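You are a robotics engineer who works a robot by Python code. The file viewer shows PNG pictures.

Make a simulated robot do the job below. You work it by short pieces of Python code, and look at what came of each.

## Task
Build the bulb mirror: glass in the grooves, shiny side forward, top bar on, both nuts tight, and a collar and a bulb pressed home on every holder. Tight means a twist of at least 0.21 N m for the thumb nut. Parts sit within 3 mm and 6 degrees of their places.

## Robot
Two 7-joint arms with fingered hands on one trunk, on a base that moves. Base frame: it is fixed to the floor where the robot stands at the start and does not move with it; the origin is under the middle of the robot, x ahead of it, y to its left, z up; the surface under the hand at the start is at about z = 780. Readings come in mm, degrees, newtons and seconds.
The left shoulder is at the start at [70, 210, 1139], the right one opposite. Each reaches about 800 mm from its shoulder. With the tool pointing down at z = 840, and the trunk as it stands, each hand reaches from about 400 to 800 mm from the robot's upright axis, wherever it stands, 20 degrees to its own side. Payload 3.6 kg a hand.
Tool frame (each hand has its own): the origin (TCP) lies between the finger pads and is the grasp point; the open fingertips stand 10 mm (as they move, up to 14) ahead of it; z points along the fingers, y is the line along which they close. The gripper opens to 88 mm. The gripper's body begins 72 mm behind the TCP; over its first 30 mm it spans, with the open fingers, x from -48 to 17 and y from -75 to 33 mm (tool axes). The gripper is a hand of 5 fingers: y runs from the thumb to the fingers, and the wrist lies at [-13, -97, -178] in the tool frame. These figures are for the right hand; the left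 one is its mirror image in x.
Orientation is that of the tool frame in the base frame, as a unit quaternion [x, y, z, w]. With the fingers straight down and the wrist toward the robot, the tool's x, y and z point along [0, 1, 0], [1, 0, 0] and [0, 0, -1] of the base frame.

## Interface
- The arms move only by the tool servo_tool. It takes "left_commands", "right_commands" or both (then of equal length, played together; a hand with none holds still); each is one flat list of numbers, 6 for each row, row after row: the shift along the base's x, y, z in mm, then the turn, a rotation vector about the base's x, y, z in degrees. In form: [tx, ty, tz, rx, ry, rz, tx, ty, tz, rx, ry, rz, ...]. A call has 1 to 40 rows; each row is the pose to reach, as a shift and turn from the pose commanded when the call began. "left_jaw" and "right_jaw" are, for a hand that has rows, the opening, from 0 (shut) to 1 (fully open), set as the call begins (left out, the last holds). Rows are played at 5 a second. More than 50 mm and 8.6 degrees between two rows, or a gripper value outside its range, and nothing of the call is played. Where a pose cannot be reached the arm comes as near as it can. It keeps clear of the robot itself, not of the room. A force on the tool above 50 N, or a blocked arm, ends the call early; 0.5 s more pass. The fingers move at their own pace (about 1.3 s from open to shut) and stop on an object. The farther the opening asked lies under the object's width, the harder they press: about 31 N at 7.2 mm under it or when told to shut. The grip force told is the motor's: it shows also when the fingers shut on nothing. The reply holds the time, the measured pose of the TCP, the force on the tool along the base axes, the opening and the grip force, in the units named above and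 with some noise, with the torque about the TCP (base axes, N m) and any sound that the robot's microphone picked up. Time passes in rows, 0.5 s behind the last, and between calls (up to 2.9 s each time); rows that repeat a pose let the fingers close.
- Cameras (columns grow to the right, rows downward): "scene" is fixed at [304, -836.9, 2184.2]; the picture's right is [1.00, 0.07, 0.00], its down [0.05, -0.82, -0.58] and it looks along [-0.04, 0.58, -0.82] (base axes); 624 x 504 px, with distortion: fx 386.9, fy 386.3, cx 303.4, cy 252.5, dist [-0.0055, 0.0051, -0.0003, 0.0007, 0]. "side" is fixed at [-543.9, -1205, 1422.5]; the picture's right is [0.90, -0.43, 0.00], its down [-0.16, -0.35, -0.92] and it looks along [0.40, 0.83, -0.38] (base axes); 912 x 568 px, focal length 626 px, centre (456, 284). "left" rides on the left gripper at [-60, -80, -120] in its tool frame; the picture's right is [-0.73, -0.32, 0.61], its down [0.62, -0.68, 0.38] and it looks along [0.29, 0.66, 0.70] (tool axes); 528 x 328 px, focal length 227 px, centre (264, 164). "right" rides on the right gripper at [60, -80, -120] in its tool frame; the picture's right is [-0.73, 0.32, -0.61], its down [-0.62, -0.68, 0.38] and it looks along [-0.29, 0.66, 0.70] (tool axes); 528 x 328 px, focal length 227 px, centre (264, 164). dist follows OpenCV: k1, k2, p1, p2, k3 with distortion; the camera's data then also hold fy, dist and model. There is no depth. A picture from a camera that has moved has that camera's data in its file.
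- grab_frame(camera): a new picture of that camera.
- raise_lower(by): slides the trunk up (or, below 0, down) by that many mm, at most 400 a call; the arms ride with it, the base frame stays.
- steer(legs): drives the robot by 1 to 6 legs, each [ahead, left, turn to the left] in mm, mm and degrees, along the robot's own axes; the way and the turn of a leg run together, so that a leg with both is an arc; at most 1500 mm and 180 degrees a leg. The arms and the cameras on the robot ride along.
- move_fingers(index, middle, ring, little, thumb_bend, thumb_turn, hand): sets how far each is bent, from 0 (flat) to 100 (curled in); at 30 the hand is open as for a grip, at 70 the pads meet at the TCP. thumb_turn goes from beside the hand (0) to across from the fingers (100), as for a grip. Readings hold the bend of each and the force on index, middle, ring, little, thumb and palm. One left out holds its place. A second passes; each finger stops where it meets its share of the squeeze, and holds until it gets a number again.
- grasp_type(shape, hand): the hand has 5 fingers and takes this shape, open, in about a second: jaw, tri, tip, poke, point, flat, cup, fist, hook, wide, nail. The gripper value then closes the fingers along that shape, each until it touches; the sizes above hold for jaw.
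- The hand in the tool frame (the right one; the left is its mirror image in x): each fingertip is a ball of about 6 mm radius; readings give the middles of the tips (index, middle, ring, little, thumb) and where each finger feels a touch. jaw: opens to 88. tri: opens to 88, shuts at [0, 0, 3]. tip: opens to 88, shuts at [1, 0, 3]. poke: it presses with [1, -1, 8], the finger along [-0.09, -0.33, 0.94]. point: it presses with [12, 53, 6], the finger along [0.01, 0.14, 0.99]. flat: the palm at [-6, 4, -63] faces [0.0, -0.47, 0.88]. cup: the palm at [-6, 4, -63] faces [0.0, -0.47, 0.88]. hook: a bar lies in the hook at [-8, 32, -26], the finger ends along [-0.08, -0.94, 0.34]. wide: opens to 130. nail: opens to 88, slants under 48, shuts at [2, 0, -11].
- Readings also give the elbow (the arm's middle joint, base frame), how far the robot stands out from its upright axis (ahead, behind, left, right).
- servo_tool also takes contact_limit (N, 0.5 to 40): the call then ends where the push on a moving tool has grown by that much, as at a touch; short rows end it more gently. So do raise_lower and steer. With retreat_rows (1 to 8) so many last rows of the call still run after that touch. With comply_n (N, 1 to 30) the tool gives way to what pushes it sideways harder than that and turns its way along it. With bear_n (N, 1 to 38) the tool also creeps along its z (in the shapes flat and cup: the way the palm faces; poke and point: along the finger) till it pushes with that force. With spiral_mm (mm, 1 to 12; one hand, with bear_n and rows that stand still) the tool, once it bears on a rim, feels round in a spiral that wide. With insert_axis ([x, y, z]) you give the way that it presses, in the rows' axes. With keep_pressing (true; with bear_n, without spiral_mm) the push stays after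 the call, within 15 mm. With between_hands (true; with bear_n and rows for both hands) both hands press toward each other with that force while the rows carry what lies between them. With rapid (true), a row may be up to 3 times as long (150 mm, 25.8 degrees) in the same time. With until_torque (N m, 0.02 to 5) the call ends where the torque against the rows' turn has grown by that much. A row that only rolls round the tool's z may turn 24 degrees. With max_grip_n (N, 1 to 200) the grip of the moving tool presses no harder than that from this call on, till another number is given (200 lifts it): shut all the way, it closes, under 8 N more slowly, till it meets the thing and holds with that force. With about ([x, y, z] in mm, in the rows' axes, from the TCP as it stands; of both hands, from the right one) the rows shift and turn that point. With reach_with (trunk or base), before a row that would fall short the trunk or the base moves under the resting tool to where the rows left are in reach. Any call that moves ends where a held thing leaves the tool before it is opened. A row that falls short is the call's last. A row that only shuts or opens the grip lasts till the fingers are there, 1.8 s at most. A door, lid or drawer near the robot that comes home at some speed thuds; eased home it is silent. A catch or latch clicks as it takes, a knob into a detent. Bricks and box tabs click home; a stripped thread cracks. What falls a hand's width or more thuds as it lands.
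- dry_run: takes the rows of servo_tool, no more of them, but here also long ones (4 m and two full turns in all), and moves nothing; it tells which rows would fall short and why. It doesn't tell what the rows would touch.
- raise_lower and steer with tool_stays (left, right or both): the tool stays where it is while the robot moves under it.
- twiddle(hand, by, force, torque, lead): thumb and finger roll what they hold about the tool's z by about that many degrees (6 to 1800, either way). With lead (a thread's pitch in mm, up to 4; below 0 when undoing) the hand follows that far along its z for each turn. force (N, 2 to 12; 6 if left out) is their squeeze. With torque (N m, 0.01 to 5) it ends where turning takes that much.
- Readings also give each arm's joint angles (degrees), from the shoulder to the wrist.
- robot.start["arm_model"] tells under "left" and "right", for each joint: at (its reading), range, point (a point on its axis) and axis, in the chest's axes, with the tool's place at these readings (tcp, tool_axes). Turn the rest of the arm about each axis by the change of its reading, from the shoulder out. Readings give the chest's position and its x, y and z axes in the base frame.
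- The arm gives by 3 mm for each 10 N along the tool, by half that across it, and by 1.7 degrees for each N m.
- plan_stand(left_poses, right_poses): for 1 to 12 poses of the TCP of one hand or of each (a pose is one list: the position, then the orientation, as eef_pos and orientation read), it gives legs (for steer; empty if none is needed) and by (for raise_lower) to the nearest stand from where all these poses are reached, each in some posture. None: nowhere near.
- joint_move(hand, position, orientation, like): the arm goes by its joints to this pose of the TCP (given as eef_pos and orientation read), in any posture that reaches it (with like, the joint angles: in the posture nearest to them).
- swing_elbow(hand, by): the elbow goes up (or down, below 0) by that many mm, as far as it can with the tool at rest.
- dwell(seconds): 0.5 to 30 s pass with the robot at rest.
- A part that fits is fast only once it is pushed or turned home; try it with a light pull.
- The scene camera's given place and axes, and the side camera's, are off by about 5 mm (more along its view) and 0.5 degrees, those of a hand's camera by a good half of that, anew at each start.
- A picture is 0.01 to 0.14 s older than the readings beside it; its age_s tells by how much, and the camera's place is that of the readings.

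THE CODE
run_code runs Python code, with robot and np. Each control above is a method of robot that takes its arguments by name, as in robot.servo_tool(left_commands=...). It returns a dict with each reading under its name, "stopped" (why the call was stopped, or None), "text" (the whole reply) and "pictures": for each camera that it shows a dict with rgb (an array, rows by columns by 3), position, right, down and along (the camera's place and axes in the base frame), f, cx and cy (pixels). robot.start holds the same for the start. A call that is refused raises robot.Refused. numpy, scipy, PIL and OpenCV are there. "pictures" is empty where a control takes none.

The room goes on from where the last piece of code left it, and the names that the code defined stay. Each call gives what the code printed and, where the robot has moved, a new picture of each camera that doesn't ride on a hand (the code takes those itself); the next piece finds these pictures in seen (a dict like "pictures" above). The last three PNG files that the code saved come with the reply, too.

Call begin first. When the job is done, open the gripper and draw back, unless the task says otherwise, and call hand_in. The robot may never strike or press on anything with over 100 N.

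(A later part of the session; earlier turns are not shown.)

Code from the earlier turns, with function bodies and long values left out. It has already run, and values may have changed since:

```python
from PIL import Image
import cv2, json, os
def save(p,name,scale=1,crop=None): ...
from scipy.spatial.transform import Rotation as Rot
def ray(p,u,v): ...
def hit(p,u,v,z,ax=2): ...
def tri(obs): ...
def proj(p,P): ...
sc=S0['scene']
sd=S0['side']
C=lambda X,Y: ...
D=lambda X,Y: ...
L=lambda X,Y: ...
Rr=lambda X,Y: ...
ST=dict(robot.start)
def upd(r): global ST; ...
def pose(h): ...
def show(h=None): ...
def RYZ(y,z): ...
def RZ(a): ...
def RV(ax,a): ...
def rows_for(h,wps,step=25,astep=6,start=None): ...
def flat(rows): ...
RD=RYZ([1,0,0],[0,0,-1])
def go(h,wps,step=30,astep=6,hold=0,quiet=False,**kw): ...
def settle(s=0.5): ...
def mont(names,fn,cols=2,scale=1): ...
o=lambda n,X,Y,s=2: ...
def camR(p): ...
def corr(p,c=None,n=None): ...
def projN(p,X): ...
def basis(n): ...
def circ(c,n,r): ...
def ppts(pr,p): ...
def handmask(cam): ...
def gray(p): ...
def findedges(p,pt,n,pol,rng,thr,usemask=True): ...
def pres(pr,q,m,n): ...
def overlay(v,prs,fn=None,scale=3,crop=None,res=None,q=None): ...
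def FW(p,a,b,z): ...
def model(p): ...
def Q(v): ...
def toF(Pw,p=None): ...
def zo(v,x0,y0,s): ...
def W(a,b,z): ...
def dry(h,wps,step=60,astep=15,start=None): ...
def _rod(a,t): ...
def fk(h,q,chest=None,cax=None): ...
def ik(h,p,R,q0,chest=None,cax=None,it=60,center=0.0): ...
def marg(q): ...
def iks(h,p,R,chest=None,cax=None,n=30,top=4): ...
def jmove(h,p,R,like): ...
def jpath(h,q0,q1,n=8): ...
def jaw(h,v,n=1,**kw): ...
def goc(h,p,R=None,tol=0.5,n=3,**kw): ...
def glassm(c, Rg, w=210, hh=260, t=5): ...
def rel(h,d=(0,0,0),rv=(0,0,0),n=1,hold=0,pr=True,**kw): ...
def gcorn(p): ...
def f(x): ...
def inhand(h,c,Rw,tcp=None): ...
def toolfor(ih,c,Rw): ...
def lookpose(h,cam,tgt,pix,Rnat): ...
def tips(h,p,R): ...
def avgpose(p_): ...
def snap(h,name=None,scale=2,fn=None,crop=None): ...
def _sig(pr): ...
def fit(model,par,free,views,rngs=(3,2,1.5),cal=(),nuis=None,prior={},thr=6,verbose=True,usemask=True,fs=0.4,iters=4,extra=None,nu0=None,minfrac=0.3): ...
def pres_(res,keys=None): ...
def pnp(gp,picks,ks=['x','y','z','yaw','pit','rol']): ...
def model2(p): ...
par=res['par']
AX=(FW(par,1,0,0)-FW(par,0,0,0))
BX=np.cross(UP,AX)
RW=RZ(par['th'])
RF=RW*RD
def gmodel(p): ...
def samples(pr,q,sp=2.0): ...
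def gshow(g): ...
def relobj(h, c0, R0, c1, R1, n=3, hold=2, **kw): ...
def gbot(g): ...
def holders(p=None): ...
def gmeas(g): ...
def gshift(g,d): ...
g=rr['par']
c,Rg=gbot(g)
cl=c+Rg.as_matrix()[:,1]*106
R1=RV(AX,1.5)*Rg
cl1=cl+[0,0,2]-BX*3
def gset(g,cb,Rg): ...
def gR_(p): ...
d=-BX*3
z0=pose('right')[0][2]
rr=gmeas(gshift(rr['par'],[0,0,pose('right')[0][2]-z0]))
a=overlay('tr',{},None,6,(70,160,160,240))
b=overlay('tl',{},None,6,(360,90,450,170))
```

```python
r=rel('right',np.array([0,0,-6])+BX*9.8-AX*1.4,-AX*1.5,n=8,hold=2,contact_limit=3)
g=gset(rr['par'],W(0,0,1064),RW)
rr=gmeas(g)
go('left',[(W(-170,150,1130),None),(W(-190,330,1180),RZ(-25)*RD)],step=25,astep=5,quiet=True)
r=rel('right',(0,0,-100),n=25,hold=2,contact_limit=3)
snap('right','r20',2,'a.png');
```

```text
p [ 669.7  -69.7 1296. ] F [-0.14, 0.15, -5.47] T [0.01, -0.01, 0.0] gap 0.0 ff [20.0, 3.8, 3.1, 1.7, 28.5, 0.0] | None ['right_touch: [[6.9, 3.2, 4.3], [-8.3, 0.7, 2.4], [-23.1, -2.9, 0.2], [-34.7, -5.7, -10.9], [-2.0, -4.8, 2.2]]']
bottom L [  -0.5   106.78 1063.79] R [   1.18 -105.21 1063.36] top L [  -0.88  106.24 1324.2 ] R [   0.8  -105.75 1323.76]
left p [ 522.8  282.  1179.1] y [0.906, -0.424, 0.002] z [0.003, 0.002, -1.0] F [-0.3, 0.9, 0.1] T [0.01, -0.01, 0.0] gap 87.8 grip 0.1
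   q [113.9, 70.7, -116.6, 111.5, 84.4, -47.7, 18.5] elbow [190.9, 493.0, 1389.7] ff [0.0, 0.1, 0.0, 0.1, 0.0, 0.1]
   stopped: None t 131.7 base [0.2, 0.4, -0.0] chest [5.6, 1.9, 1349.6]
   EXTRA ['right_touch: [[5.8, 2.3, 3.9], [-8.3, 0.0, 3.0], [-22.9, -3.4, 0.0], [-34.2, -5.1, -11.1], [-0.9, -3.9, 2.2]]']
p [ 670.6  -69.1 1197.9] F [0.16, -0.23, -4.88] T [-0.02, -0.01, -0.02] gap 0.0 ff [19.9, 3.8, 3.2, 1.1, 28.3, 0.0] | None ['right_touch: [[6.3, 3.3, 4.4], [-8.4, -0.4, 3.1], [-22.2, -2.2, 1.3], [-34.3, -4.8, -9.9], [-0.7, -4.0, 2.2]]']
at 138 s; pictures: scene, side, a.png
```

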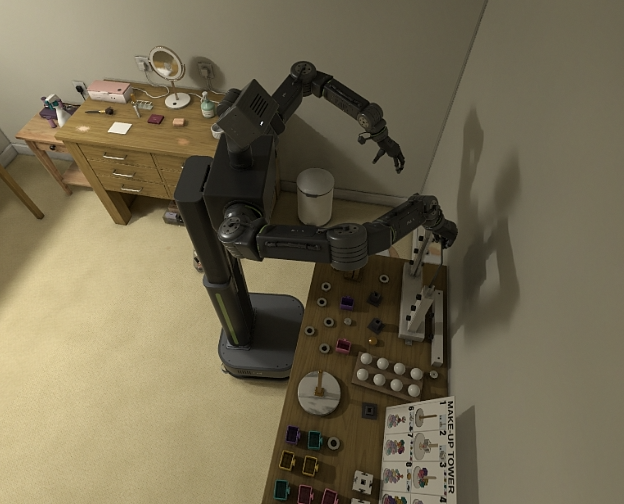

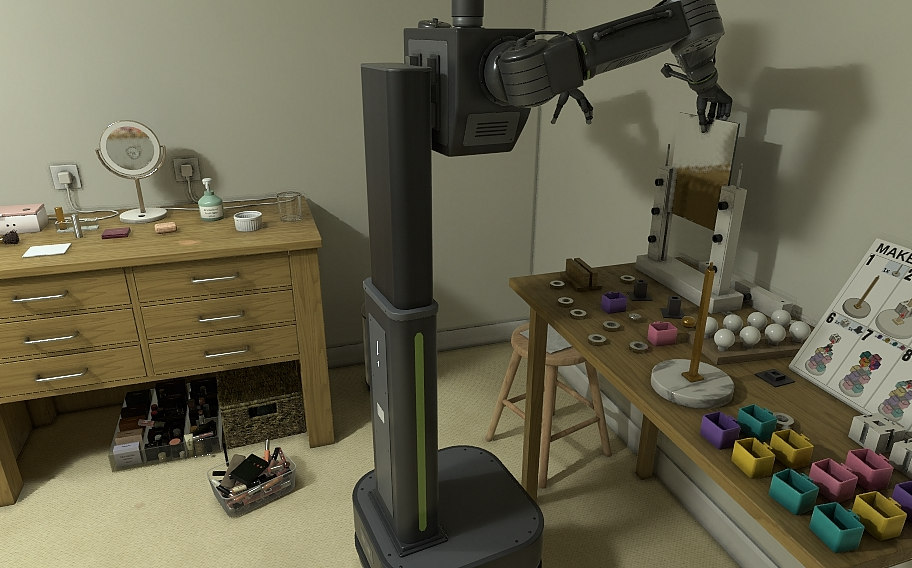

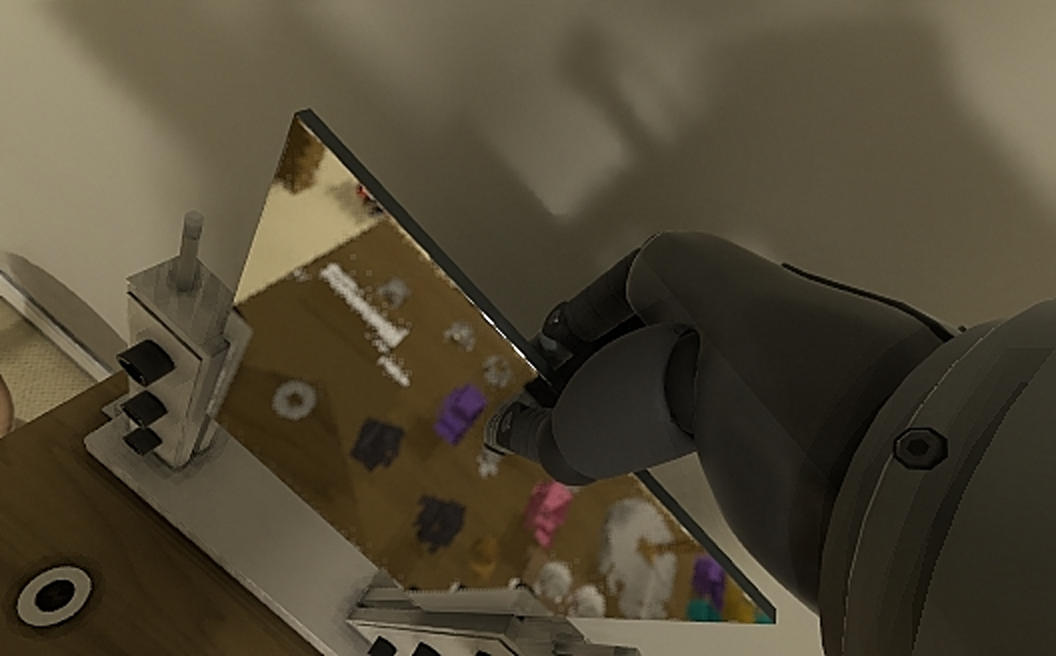

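```python
r=rel('right',(0,0,-130),n=30,hold=2,contact_limit=3)
if not r['stopped']:
    r=rel('right',(0,0,-30),n=25,hold=2,contact_limit=4)
r=settle(0.5);print(r['text'].split('\n')[-6:]);show('right')
snap('right','r21',2,'a.png');
```

```text
p [ 669.8  -69.9 1066.5] F [0.23, -0.26, -4.69] T [-0.03, -0.04, 0.03] gap 0.0 ff [18.6, 3.2, 4.5, 1.1, 27.3, 0.1] | None ['right_touch: [[5.7, 3.2, 3.6], [-9.1, 0.0, 3.4], [-22.0, -2.7, 0.9], [-35.1, -5.5, -11.4], [-1.6, -4.5, 2.7]]']
p [ 669.1  -70.3 1054.1] F [0.4, 0.7, -1.7] T [0.01, -0.01, 0.06] gap 0.0 ff [18.4, 3.2, 4.6, 1.4, 27.3, 0.0] | stopped in row 15 (right hand): the force on the tool changed by as much as was asked; the commanded pose now lies on the row's line, as far along as the tool got ['right_touch: [[6.4, 3.2, 4.6], [-9.7, -0.5, 3.4], [-22.2, -3.4, 0.7], [-34.5, -4.8, -10.9], [-0.2, -3.7, 3.1]]', "stopped in row 15 (right hand): the force on the tool changed by as much as was asked; the commanded pose now lies on the row's line, as far along as the tool got"]
['right_elbow: [372.5, -273.3, 1362.2]', 'trunk travel left (down, up): [-880.0, 60.0]', 'robot x, y, heading: [0.2, 0.4, -0.0]', 'stands out: [708.0, 267.0, 563.0, 349.0]', 'chest position: [4.9, 1.8, 1343.2]', 'chest axes: [[1.0, 0.0, -0.0036], [0.0, 1.0, -0.0011], [0.0036, 0.0011, 1.0]]']
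right p [ 669.2  -70.3 1054.1] y [0.998, 0.065, 0.021] z [0.019, 0.026, -0.999] F [-0.6, 0.9, -2.1] T [0.01, 0.03, 0.0] gap 0.0 grip 31.5
   q [96.2, 16.0, -124.1, 70.6, 66.8, -39.6, 72.3] elbow [372.5, -273.3, 1362.2] ff [18.3, 3.2, 4.5, 1.4, 27.3, 0.0]
   stopped: None t 148.9 base [0.2, 0.4, -0.0] chest [4.9, 1.8, 1343.2]
at 149 s; pictures: scene, side, a.png
```

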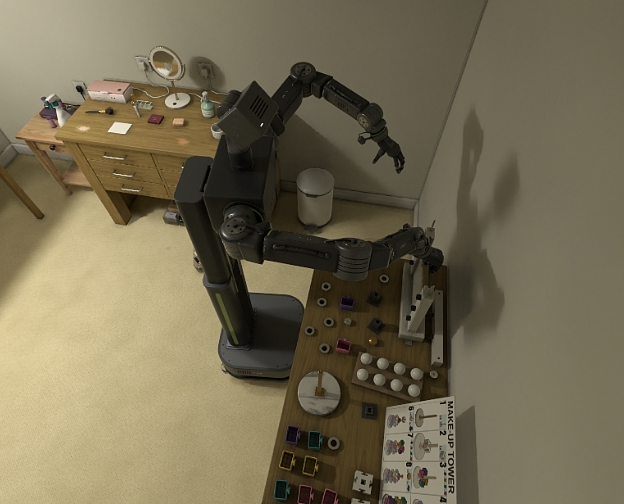

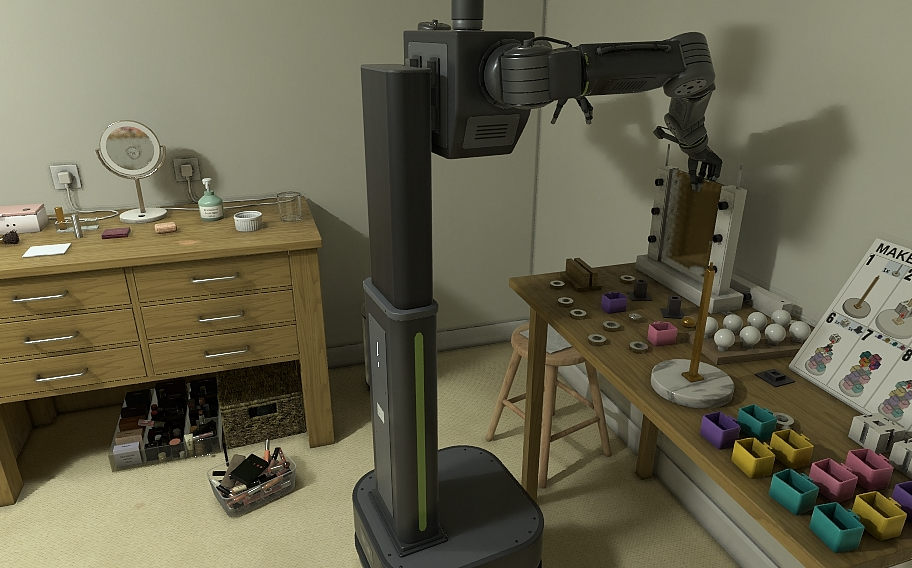

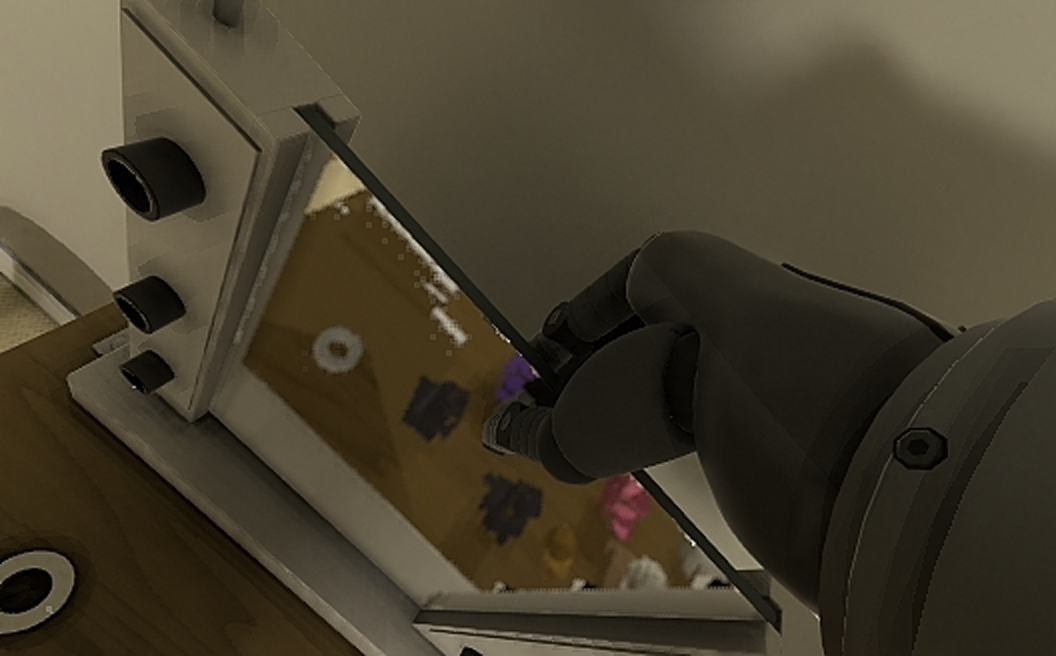

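```python
def strip(r): return [l for l in r['text'].split('\n') if l.split(':')[0] not in robot.start and 'joints allow' not in l and 'mean force' not in l and '_touch' not in l and not l.startswith('stopped')]
def go(h,wps,step=30,astep=6,hold=0,quiet=True,**kw):
    if isinstance(wps,tuple): wps=[wps]
    rows=rows_for(h,wps,step,astep)
    rows+= [rows[-1]]*hold
    if len(rows)>40: raise ValueError('too many rows %d'%len(rows))
    if 'jaw' in kw: kw[h+'_jaw']=kw.pop('jaw')
    r=upd(robot.servo_tool(**{h+'_commands':flat(rows)},**kw))
    if not quiet: show(h)
    if r['stopped'] or strip(r): print('  !!',r['stopped'],strip(r))
    return r
def rel(h,d=(0,0,0),rv=(0,0,0),n=1,hold=0,pr=True,**kw):
    rows=[np.r_[np.array(d,float),np.array(rv,float)]*(i+1)/n for i in range(n)]; rows+=[rows[-1]]*hold
    if 'jaw' in kw: kw[h+'_jaw']=kw.pop('jaw')
    r=upd(robot.servo_tool(**{h+'_commands':flat(rows)},**kw))
    if pr: print('pF',toF(pose(h)[0]),'F',r.get(h+'_mean force',r[h+'_contact_force']),'T',r[h+'_ft_torque'],'gap',r[h+'_finger_gap'],'ff',r[h+'_finger forces'],'|',(r['stopped'] or '')[:70],strip(r))
    elif r['stopped'] or strip(r): print('  !!',r['stopped'],strip(r))
    return r
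def jaw(h,v,n=1,**kw):
    r=upd(robot.servo_tool(**{h+'_commands':[0]*6*n,h+'_jaw':v},**kw))
    print('jaw',v,'gap',r[h+'_finger_gap'],'grip',r[h+'_gripper_force'],'F',r.get(h+'_mean force'),'T',r[h+'_ft_torque'],'tips',r[h+'_fingertips'],'ff',r[h+'_finger forces'],'touch',r.get(h+'_touch'),r['stopped'],strip(r)); return r
np.set_printoptions(precision=1)
rel('right',(0,0,-0.8),hold=2)
jaw('right',0.4,n=3)
rel('right',(0,0,70),n=7)
go('right',(W(40,-200,1200),RZ(10)*RD),step=20);settle();snap('right','r22',2,'a.png');show('right')
```

```text
pF [   0.5    1.7 1054.1] F [0.39, 0.45, -2.46] T [0.01, -0.03, -0.01] gap 0.0 ff [18.2, 3.1, 4.4, 1.4, 27.2, 0.1] |  []
jaw 0.4 gap 35.7 grip 0.0 F [0.41, -0.14, -0.29] T [-0.02, 0.0, 0.0] tips [[5.6, 23.2, 3.3], [-8.9, 22.6, 3.1], [-23.5, 23.6, 0.8], [-36.2, 26.1, -10.1], [-0.2, -24.8, 2.0]] ff [0.0, 0.1, 0.0, 0.0, 0.0, 0.0] touch None None []
pF [   0.7    1.4 1122.2] F [0.3, -0.7, -0.3] T [-0.03, 0.0, -0.01] gap 35.7 ff [0.1, 0.0, 0.0, 0.0, 0.1, 0.1] |  []
right p [ 681.5 -277.  1200.7] y [0.986, 0.166, -0.002] z [-0.001, -0.002, -1.0] F [-0.7, 0.7, 0.7] T [-0.03, -0.01, 0.02] gap 35.7 grip 0.1
   q [107.8, 42.0, -114.6, 69.6, 95.2, -47.5, 19.2] elbow [306.0, -395.1, 1405.0] ff [0.0, 0.0, 0.0, 0.0, 0.0, 0.1]
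   stopped: None t 157.7 base [0.2, 0.4, -0.0] chest [4.8, 1.0, 1343.8]
at 158 s; pictures: scene, side, a.png
```

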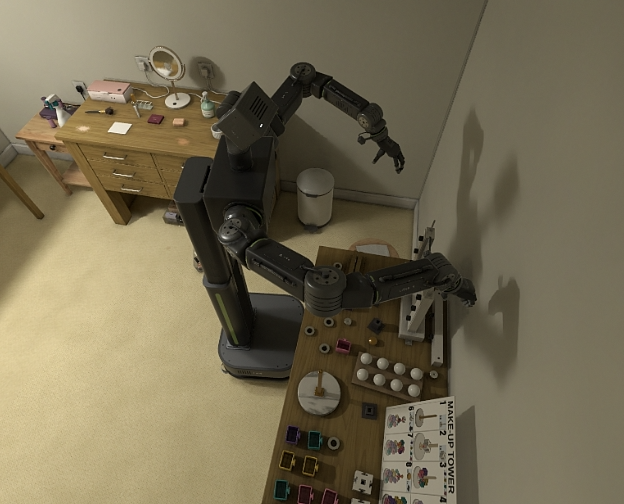

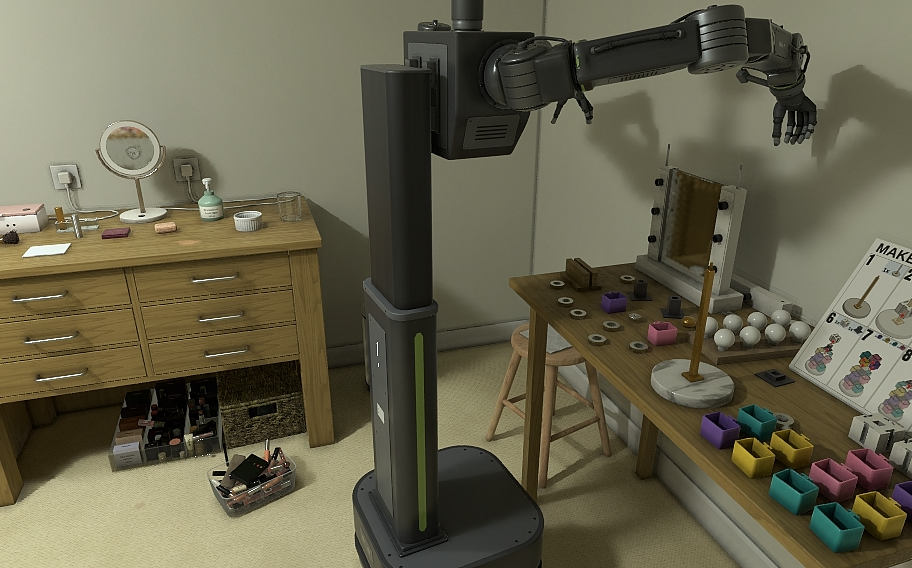

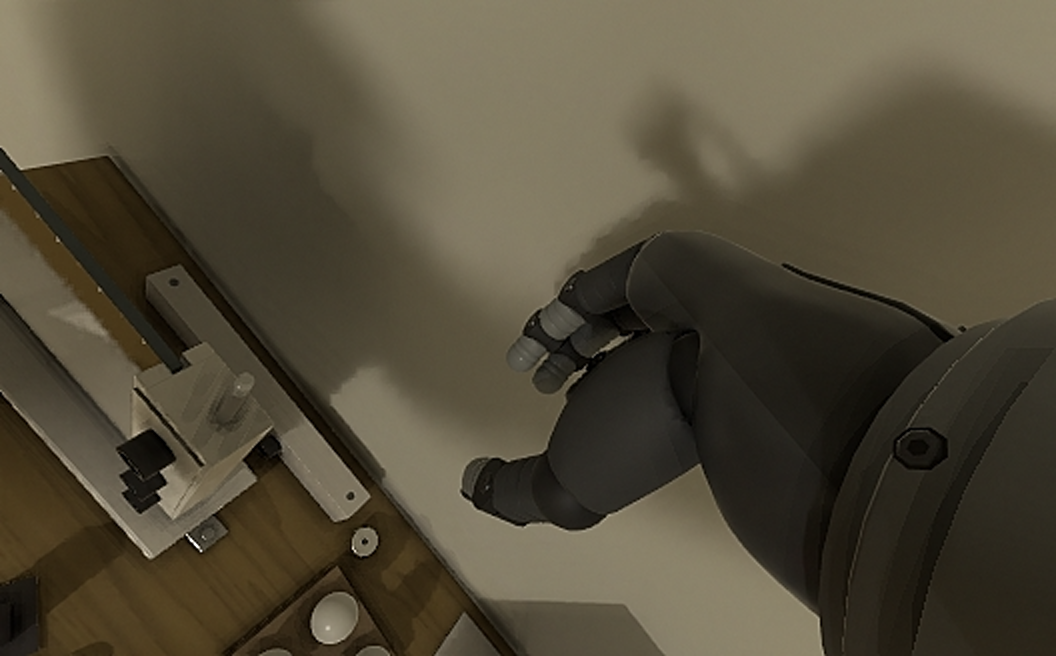

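```python
o=lambda n,X,Y,s=2:(Q(n),X/s,Y/s)
def T(nm,*ob):
    X,e=tri(ob);print(nm,toF(X),e);return X
T('wall shadow',o('r1',361,112),o('r2',247,112),o('r3',385,228),o('r0',800,55,4))
T('wall shadow L',o('l1',738,130),zo('l0',220,0,4)(535,103),o('r1',361,112),o('r2',247,112))
T('table BL corner',o('r22',108,157),o('r3',133,128),o('l2',698,294),o('l3',628,380))
B=zo('r3',70,100,8);Z=zo('l3',340,0,6);R0=zo('r0',0,0,4);L0=zo('l0',220,0,4)
T('bar back right top',B(968,1003),o('r22',369,496),R0(823,511),Z(507,235),L0(818,237))
T('bar front right top',B(868,1066),Z(588,247),L0(848,262),R0(790,530))
T('bar front right bottom',B(832,1103),R0(773,555),L0(852,305))
T('bar back left top',B(245,116),o('r22',180,264),R0(453,138),L0(405,515))
T('bar front left top',B(124,160),o('r22',147,277),R0(417,148),L0(418,543))
T('holder R',B(585,803),o('r22',268,447),R0(652,429),Z(450,507),o('l2',1002,107))
T('holder L',Z(325,686),L0(565,483),o('l2',920,170),o('l9',972,451))
T('base back right top',B(541,912),R0(655,458),Z(568,458))
T('base front right top',B(145,1190),Z(840,523))
T('tray far left',o('r22',338,567),o('r3',350,517),o('r2',309,404),L0(940,280))
T('tray near left',o('r2',89,623),R0(437,851),o('r1',206,450))
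T('tray near right',R0(612,1032),o('r1',277,524))
T('tray far right',o('r2',384,452),R0(910,742),o('r1',421,381))
T('poster bl',o('r2',352,573),R0(842,903),o('r1',384,468))
T('poster tl',o('r2',541,398),o('r3',617,607),o('r1',545,331))
T('poster leg',o('r2',432,428),R0(987,703),o('r1',455,378))
T('gold',o('r2',76,535),R0(427,710),L0(1052,590))
T('spacer1 top',R0(332,575),L0(897,625),o('r1',162,335))
T('spacer2 top',R0(58,398),L0(690,761),o('r1',50,266))
T('tower top',(sd,490+664/3,130+398/3),(sc,270+250/5,190+903/5))
print({k:np.round(toF([par['cx%d'%k],par['cy%d'%k],790]),1).tolist() for k in range(1,9)})
print({k:np.round(toF([par['bx%d'%k],par['by%d'%k],824]),1).tolist() for k in range(1,9)})
print(toF([par['nbx'],par['nby'],0]),toF([par['nax'],par['nay'],0]),toF([par['hx'],par['hy'],0]),toF([par['hx2'],par['hy2'],0]))
```

```text
wall shadow [ 153.9  -89.  1015.6] [1.6 1.6 1.2 0.4]
wall shadow L [  87.6 -122.6 1070.7] [ 3.9 12.2  3.2 12.8]
table BL corner [142.8 206.9 780.8] [0.3 1.4 1.1 0.8]
bar back right top [ 115.4 -249.9  822.3] [0.9 1.9 2.  1.3 1.3]
bar front right top [  83.6 -246.8  825.2] [2.7 2.4 1.7 3.3]
bar front right bottom [  84.8 -248.6  785.9] [0.7 0.4 0.5]
bar back left top [113.1  49.8 826.5] [0.4 1.6 3.2 1.8]
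bar front left top [ 84.5  49.2 826.4] [1.4 0.4 0.3 1.1]
holder R [  78.2 -144.1  802.3] [0.9 1.2 1.2 0.7 1.2]
holder L [ 76.8 -53.4 803.8] [0.7 0.9 0.3 0.1]
base back right top [  48.6 -163.6  820.6] [0.9 1.2 1.4]
base front right top [ -40.5 -164.2  818. ] [1.8 1.8]
tray far left [  58.6 -282.9  794.9] [0.5 1.5 1.8 0.7]
tray near left [-180.2 -255.2  794.2] [0.4 0.2 0.2]
tray near right [-204.3 -364.9  851. ] [1.1 1.1]
tray far right [  73.9 -398.1  768.2] [ 3.6 10.6 10.9]
poster bl [ -64.6 -430.2  786.7] [0.2 0.2 0.2]
poster tl [  85.5 -429.6 1047.5] [0.5 0.7 1.2]
poster leg [ 129.5 -432.2  779.5] [1.4 1.8 2.4]
gold [-135.  -201.2  792.9] [0.4 0.5 0.7]
spacer1 top [-127.7 -134.4  825.9] [0.4 1.1 0.8]
spacer2 top [-144.6  -18.1  825.7] [0.6 0.4 0.3]
tower top [-288.8 -419.9 1024.7] [3.2 3.2]
{1: [-116.0, 84.6, 790.0], 2: [-316.8, 109.0, 790.0], 3: [-348.1, -0.1, 790.0], 4: [-352.8, -75.0, 790.0], 5: [-311.0, -156.3, 790.0], 6: [-377.8, -207.0, 790.0], 7: [-309.3, -264.9, 790.0], 8: [-223.8, -578.5, 790.0]}
{1: [-153.8, -287.3, 824.0], 2: [-94.1, -293.8, 824.0], 3: [-34.6, -300.5, 824.0], 4: [25.1, -307.1, 824.0], 5: [-160.4, -346.9, 824.0], 6: [-100.8, -353.5, 824.0], 7: [-41.1, -360.0, 824.0], 8: [18.5, -366.7, 824.0]}
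[  92.1 -285.     0. ] [-238.5 -139.8    0. ] [ 100.1 -234.4    0. ] [99.9 35.6  0. ]
at 158 s; pictures: none, as the robot has not moved
```

```python
go('right',(W(-130,-60,1170),RF),jaw=0.48)
p,R=lookpose('left',W(-210,270,1330),W(-170,-60,1260),(400,130),RV(AX,-40)*RZ(-55)*RD)
print(toF(p),R.as_matrix()[:,2],np.round([toF(x) for x in tips('left',p,R)]).tolist());q,e,pts=ik('left',p,R,ST['left_joint angles'],center=15);print(q,e,pts[3],pts[5])
dry('left',[(p,R)]);
```

```text
[-118.3  162.7 1263.4] [-0.1 -0.7 -0.7] [[-91.0, 132.0, 1292.0], [-79.0, 137.0, 1285.0], [-68.0, 145.0, 1280.0], [-60.0, 163.0, 1283.0], [-150.0, 189.0, 1235.0]]
[ 65.1  44.9 -53.7  82.2 132.7 -53.9 -31.4] 1.3406779769364716e-10 [ 290.7  411.7 1258.7] [ 552.5  297.7 1323. ]
4 ['every row is in reach']
at 160 s; pictures: scene, side
```

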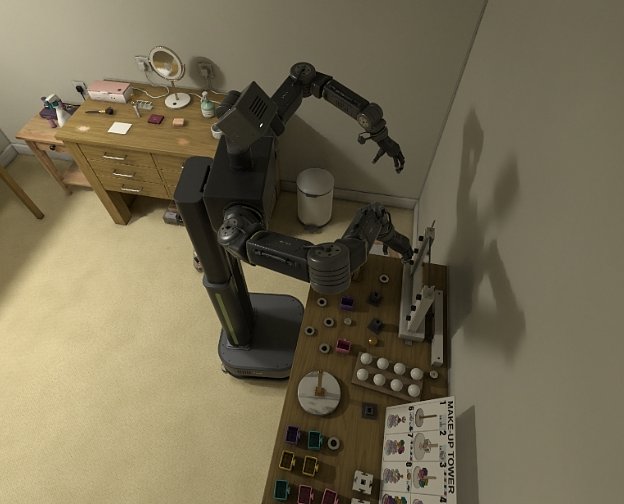

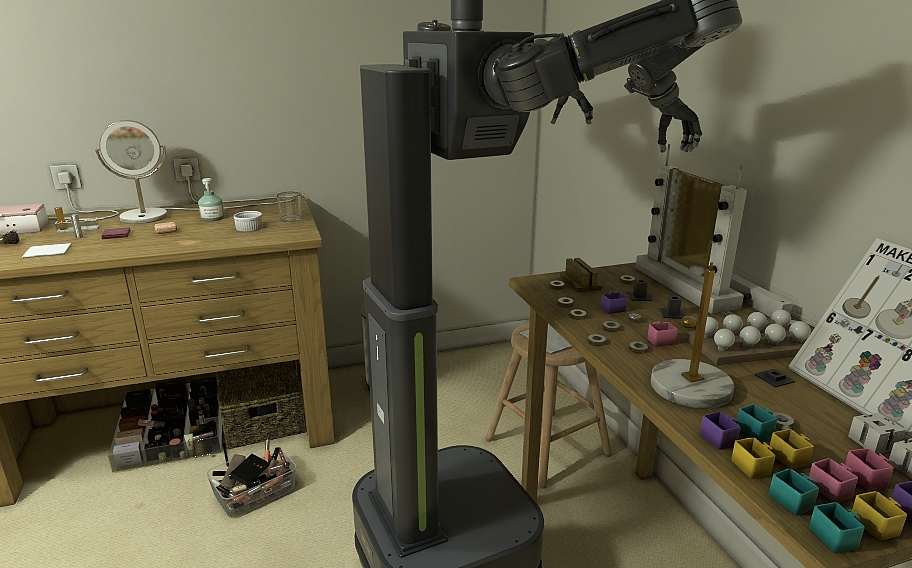

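```python
go('left',(p,R));settle();snap('left','hand1',2,'a.png')
def rect(v,org,e1,e2,r1,r2,s=3,grid=20,fn=None,gam=0.6):
    q=Q(v) if isinstance(v,str) else corr(v)
    a=np.arange(r1[0],r1[1],1/s);b=np.arange(r2[0],r2[1],1/s);A_,B_=np.meshgrid(a,b)
    X=np.array(org)+A_[...,None]*np.array(e1)+B_[...,None]*np.array(e2)
    uv=projN(q,X.reshape(-1,3)).reshape(*A_.shape,2).astype(np.float32)-0.5
    im=cv2.remap(q['rgb'],uv[...,0],uv[...,1],cv2.INTER_CUBIC);im=np.clip(255*(im/255.)**gam,0,255).astype(np.uint8)
    if grid:
        for x in range(int(np.ceil(r1[0]/grid))*grid,int(r1[1]),grid):
            i=int((x-r1[0])*s);im[::4,i]=(255,0,0) if x==0 else (0,200,255);cv2.putText(im,str(x),(i+2,12),0,0.4,(255,255,0))
        for y in range(int(np.ceil(r2[0]/grid))*grid,int(r2[1]),grid):
            i=int((y-r2[0])*s);im[i,::4]=(255,0,0) if y==0 else (0,200,255);cv2.putText(im,str(y),(2,i-2),0,0.4,(255,255,0))
    if fn: Image.fromarray(im).save(fn)
    return im
tp,tR=pose('right');M=tR.as_matrix()
rect('hand1',tp,M[:,1],M[:,2],(-180,80),(-250,30),fn='b.png');print(ST['right_fingertips'],tR.inv().apply(Q('hand1')['position']-tp))
```

```text
[[4.5, 27.2, 3.0], [-8.9, 27.4, 3.6], [-22.7, 27.0, -0.6], [-36.3, 29.6, -10.2], [-0.6, -26.8, 2.6]] [ 329.4  -79.8 -161.3]
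at 164 s; pictures: scene, side, a.png, b.png
```

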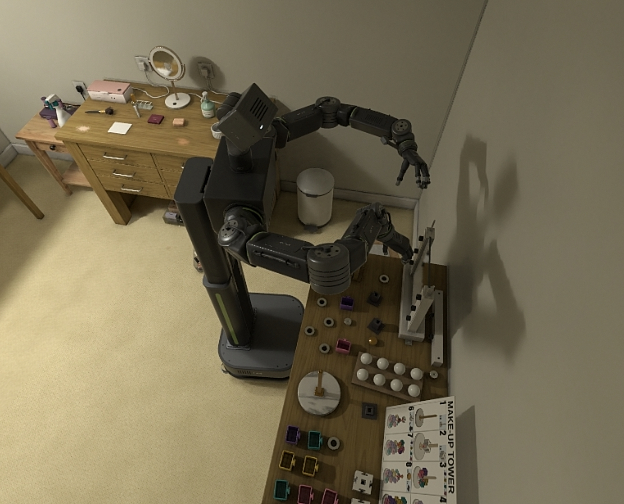

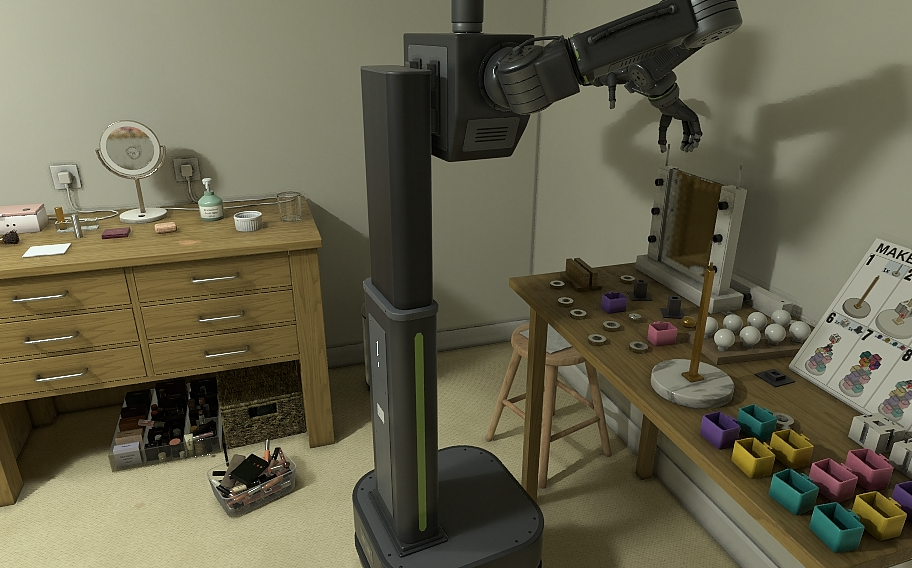

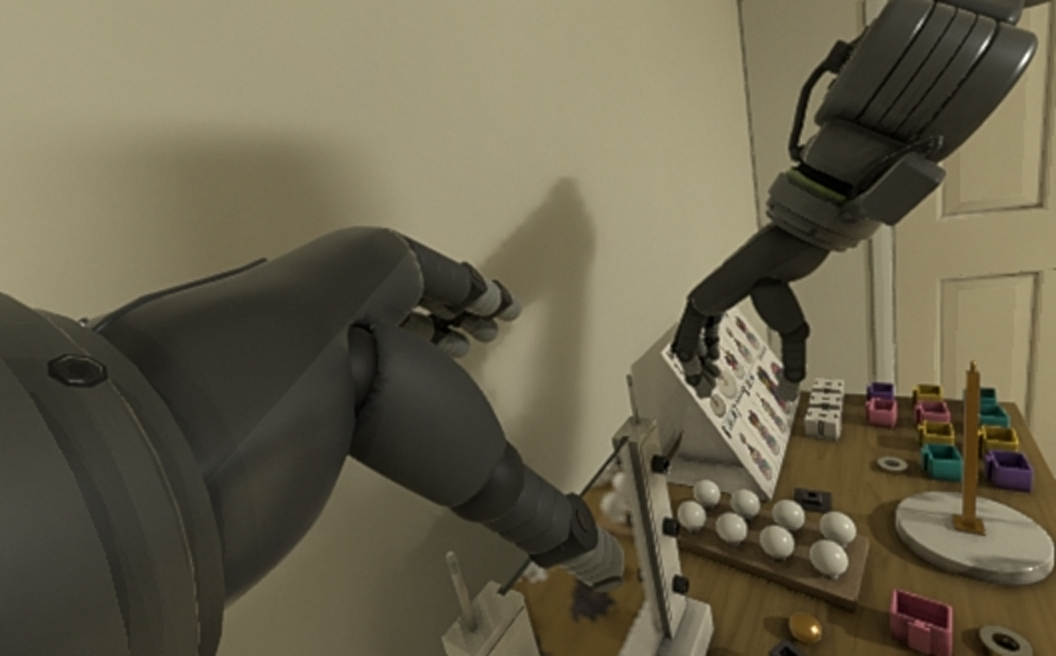

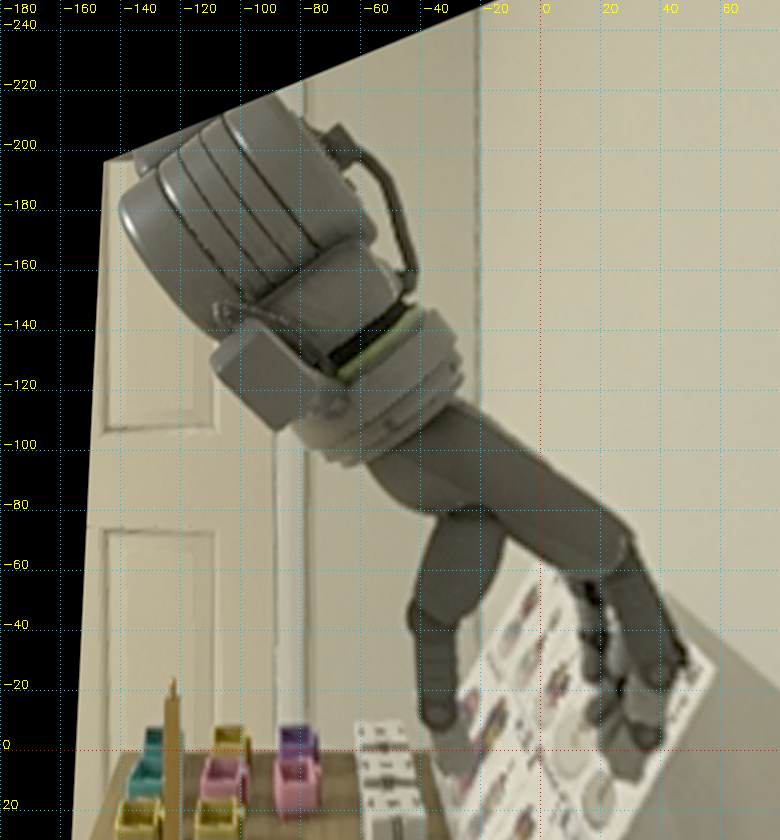

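```python
def shape(h,s): 
    r=upd(robot.grasp_type(shape=s,hand=h));print(s,r[h+'_finger_gap'],r[h+'_fingertips'],strip(r));return r
ims=[];own=[]
for s in('tri','tip','nail'):
    shape('right',s);jaw('right',0.5,n=2);snap('left','hand_'+s);own.append(snap('right')['rgb'])
    tp,tR=pose('right');M=tR.as_matrix();ims.append(rect('hand_'+s,tp,M[:,1],M[:,2],(-70,70),(-110,30)))
    jaw('right',0.3,n=2);snap('left','hand2_'+s)
    ims.append(rect('hand2_'+s,tp,M[:,1],M[:,2],(-70,70),(-110,30)))
Image.fromarray(np.vstack([np.hstack(ims[0::2]),np.hstack(ims[1::2])])).save('a.png')
Image.fromarray(cv2.resize(np.hstack([x[100:300,190:400] for x in own]),None,fx=2,fy=2)).save('b.png')
```

```text
tri 86.1 [[7.0, 49.5, 2.8], [-6.9, 48.9, 4.0], [-21.3, -5.1, -44.0], [-30.2, -8.4, -47.1], [0.4, -49.5, 1.1]] []
jaw 0.5 gap 42.6 grip 0.2 F [0.32, -0.29, 0.26] T [-0.01, -0.03, -0.04] tips [[7.7, 27.3, 2.9], [-7.0, 28.1, 2.5], [-20.8, -5.5, -46.3], [-31.3, -6.5, -50.8], [0.0, -28.6, 2.6]] ff [0.1, 0.0, 0.1, 0.0, 0.1, 0.0] touch None None []
jaw 0.3 gap 25.7 grip 0.0 F [-0.18, -0.15, -0.03] T [-0.01, 0.0, 0.04] tips [[7.5, 19.2, 3.0], [-7.2, 19.8, 2.6], [-20.6, -5.7, -47.2], [-31.0, -7.1, -52.3], [-0.5, -19.4, 2.6]] ff [0.1, 0.1, 0.0, 0.0, 0.1, 0.0] touch None None []
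tip 78.6 [[1.8, 45.5, 3.4], [-6.8, -3.1, -36.6], [-20.6, -5.7, -47.2], [-31.0, -7.1, -52.3], [-0.3, -48.9, 0.3]] []
jaw 0.5 gap 42.4 grip 0.0 F [-0.27, 0.06, -0.1] T [0.0, -0.01, -0.01] tips [[-0.2, 28.1, 2.9], [-7.2, -2.8, -39.0], [-21.1, -6.5, -46.9], [-31.0, -7.1, -52.3], [0.0, -28.4, 2.5]] ff [0.0, 0.1, 0.1, 0.0, 0.1, 0.0] touch None None []
jaw 0.3 gap 21.4 grip 0.0 F [-0.12, -0.13, 0.06] T [0.02, 0.01, 0.02] tips [[2.2, 16.7, 3.1], [-6.8, -3.1, -39.5], [-21.0, -6.3, -46.8], [-29.3, -7.3, -52.0], [0.2, -17.1, 2.5]] ff [0.1, 0.1, 0.0, 0.0, 0.0, 0.0] touch None None []
nail 78.5 [[0.6, 46.9, 2.7], [-6.1, -2.8, -39.4], [-20.6, -5.6, -45.9], [-29.3, -7.3, -52.0], [-0.1, -49.0, 1.8]] []
jaw 0.5 gap 44.0 grip 0.2 F [0.02, 0.08, -0.1] T [0.03, -0.03, 0.0] tips [[1.5, 27.4, -11.6], [-6.1, -2.8, -39.4], [-20.6, -5.6, -45.9], [-29.3, -7.3, -52.0], [0.8, -29.6, -12.1]] ff [0.0, 0.1, 0.0, 0.0, 0.1, 0.0] touch None None []
jaw 0.3 gap 26.0 grip 0.1 F [0.18, 0.02, 0.0] T [-0.01, 0.03, 0.01] tips [[1.8, 18.3, -10.2], [-6.1, -2.8, -39.4], [-20.6, -6.3, -47.5], [-31.7, -6.5, -51.9], [0.9, -19.4, -10.1]] ff [0.0, 0.0, 0.0, 0.0, 0.0, 0.2] touch None None []
at 176 s; pictures: scene, side, a.png, b.png
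```

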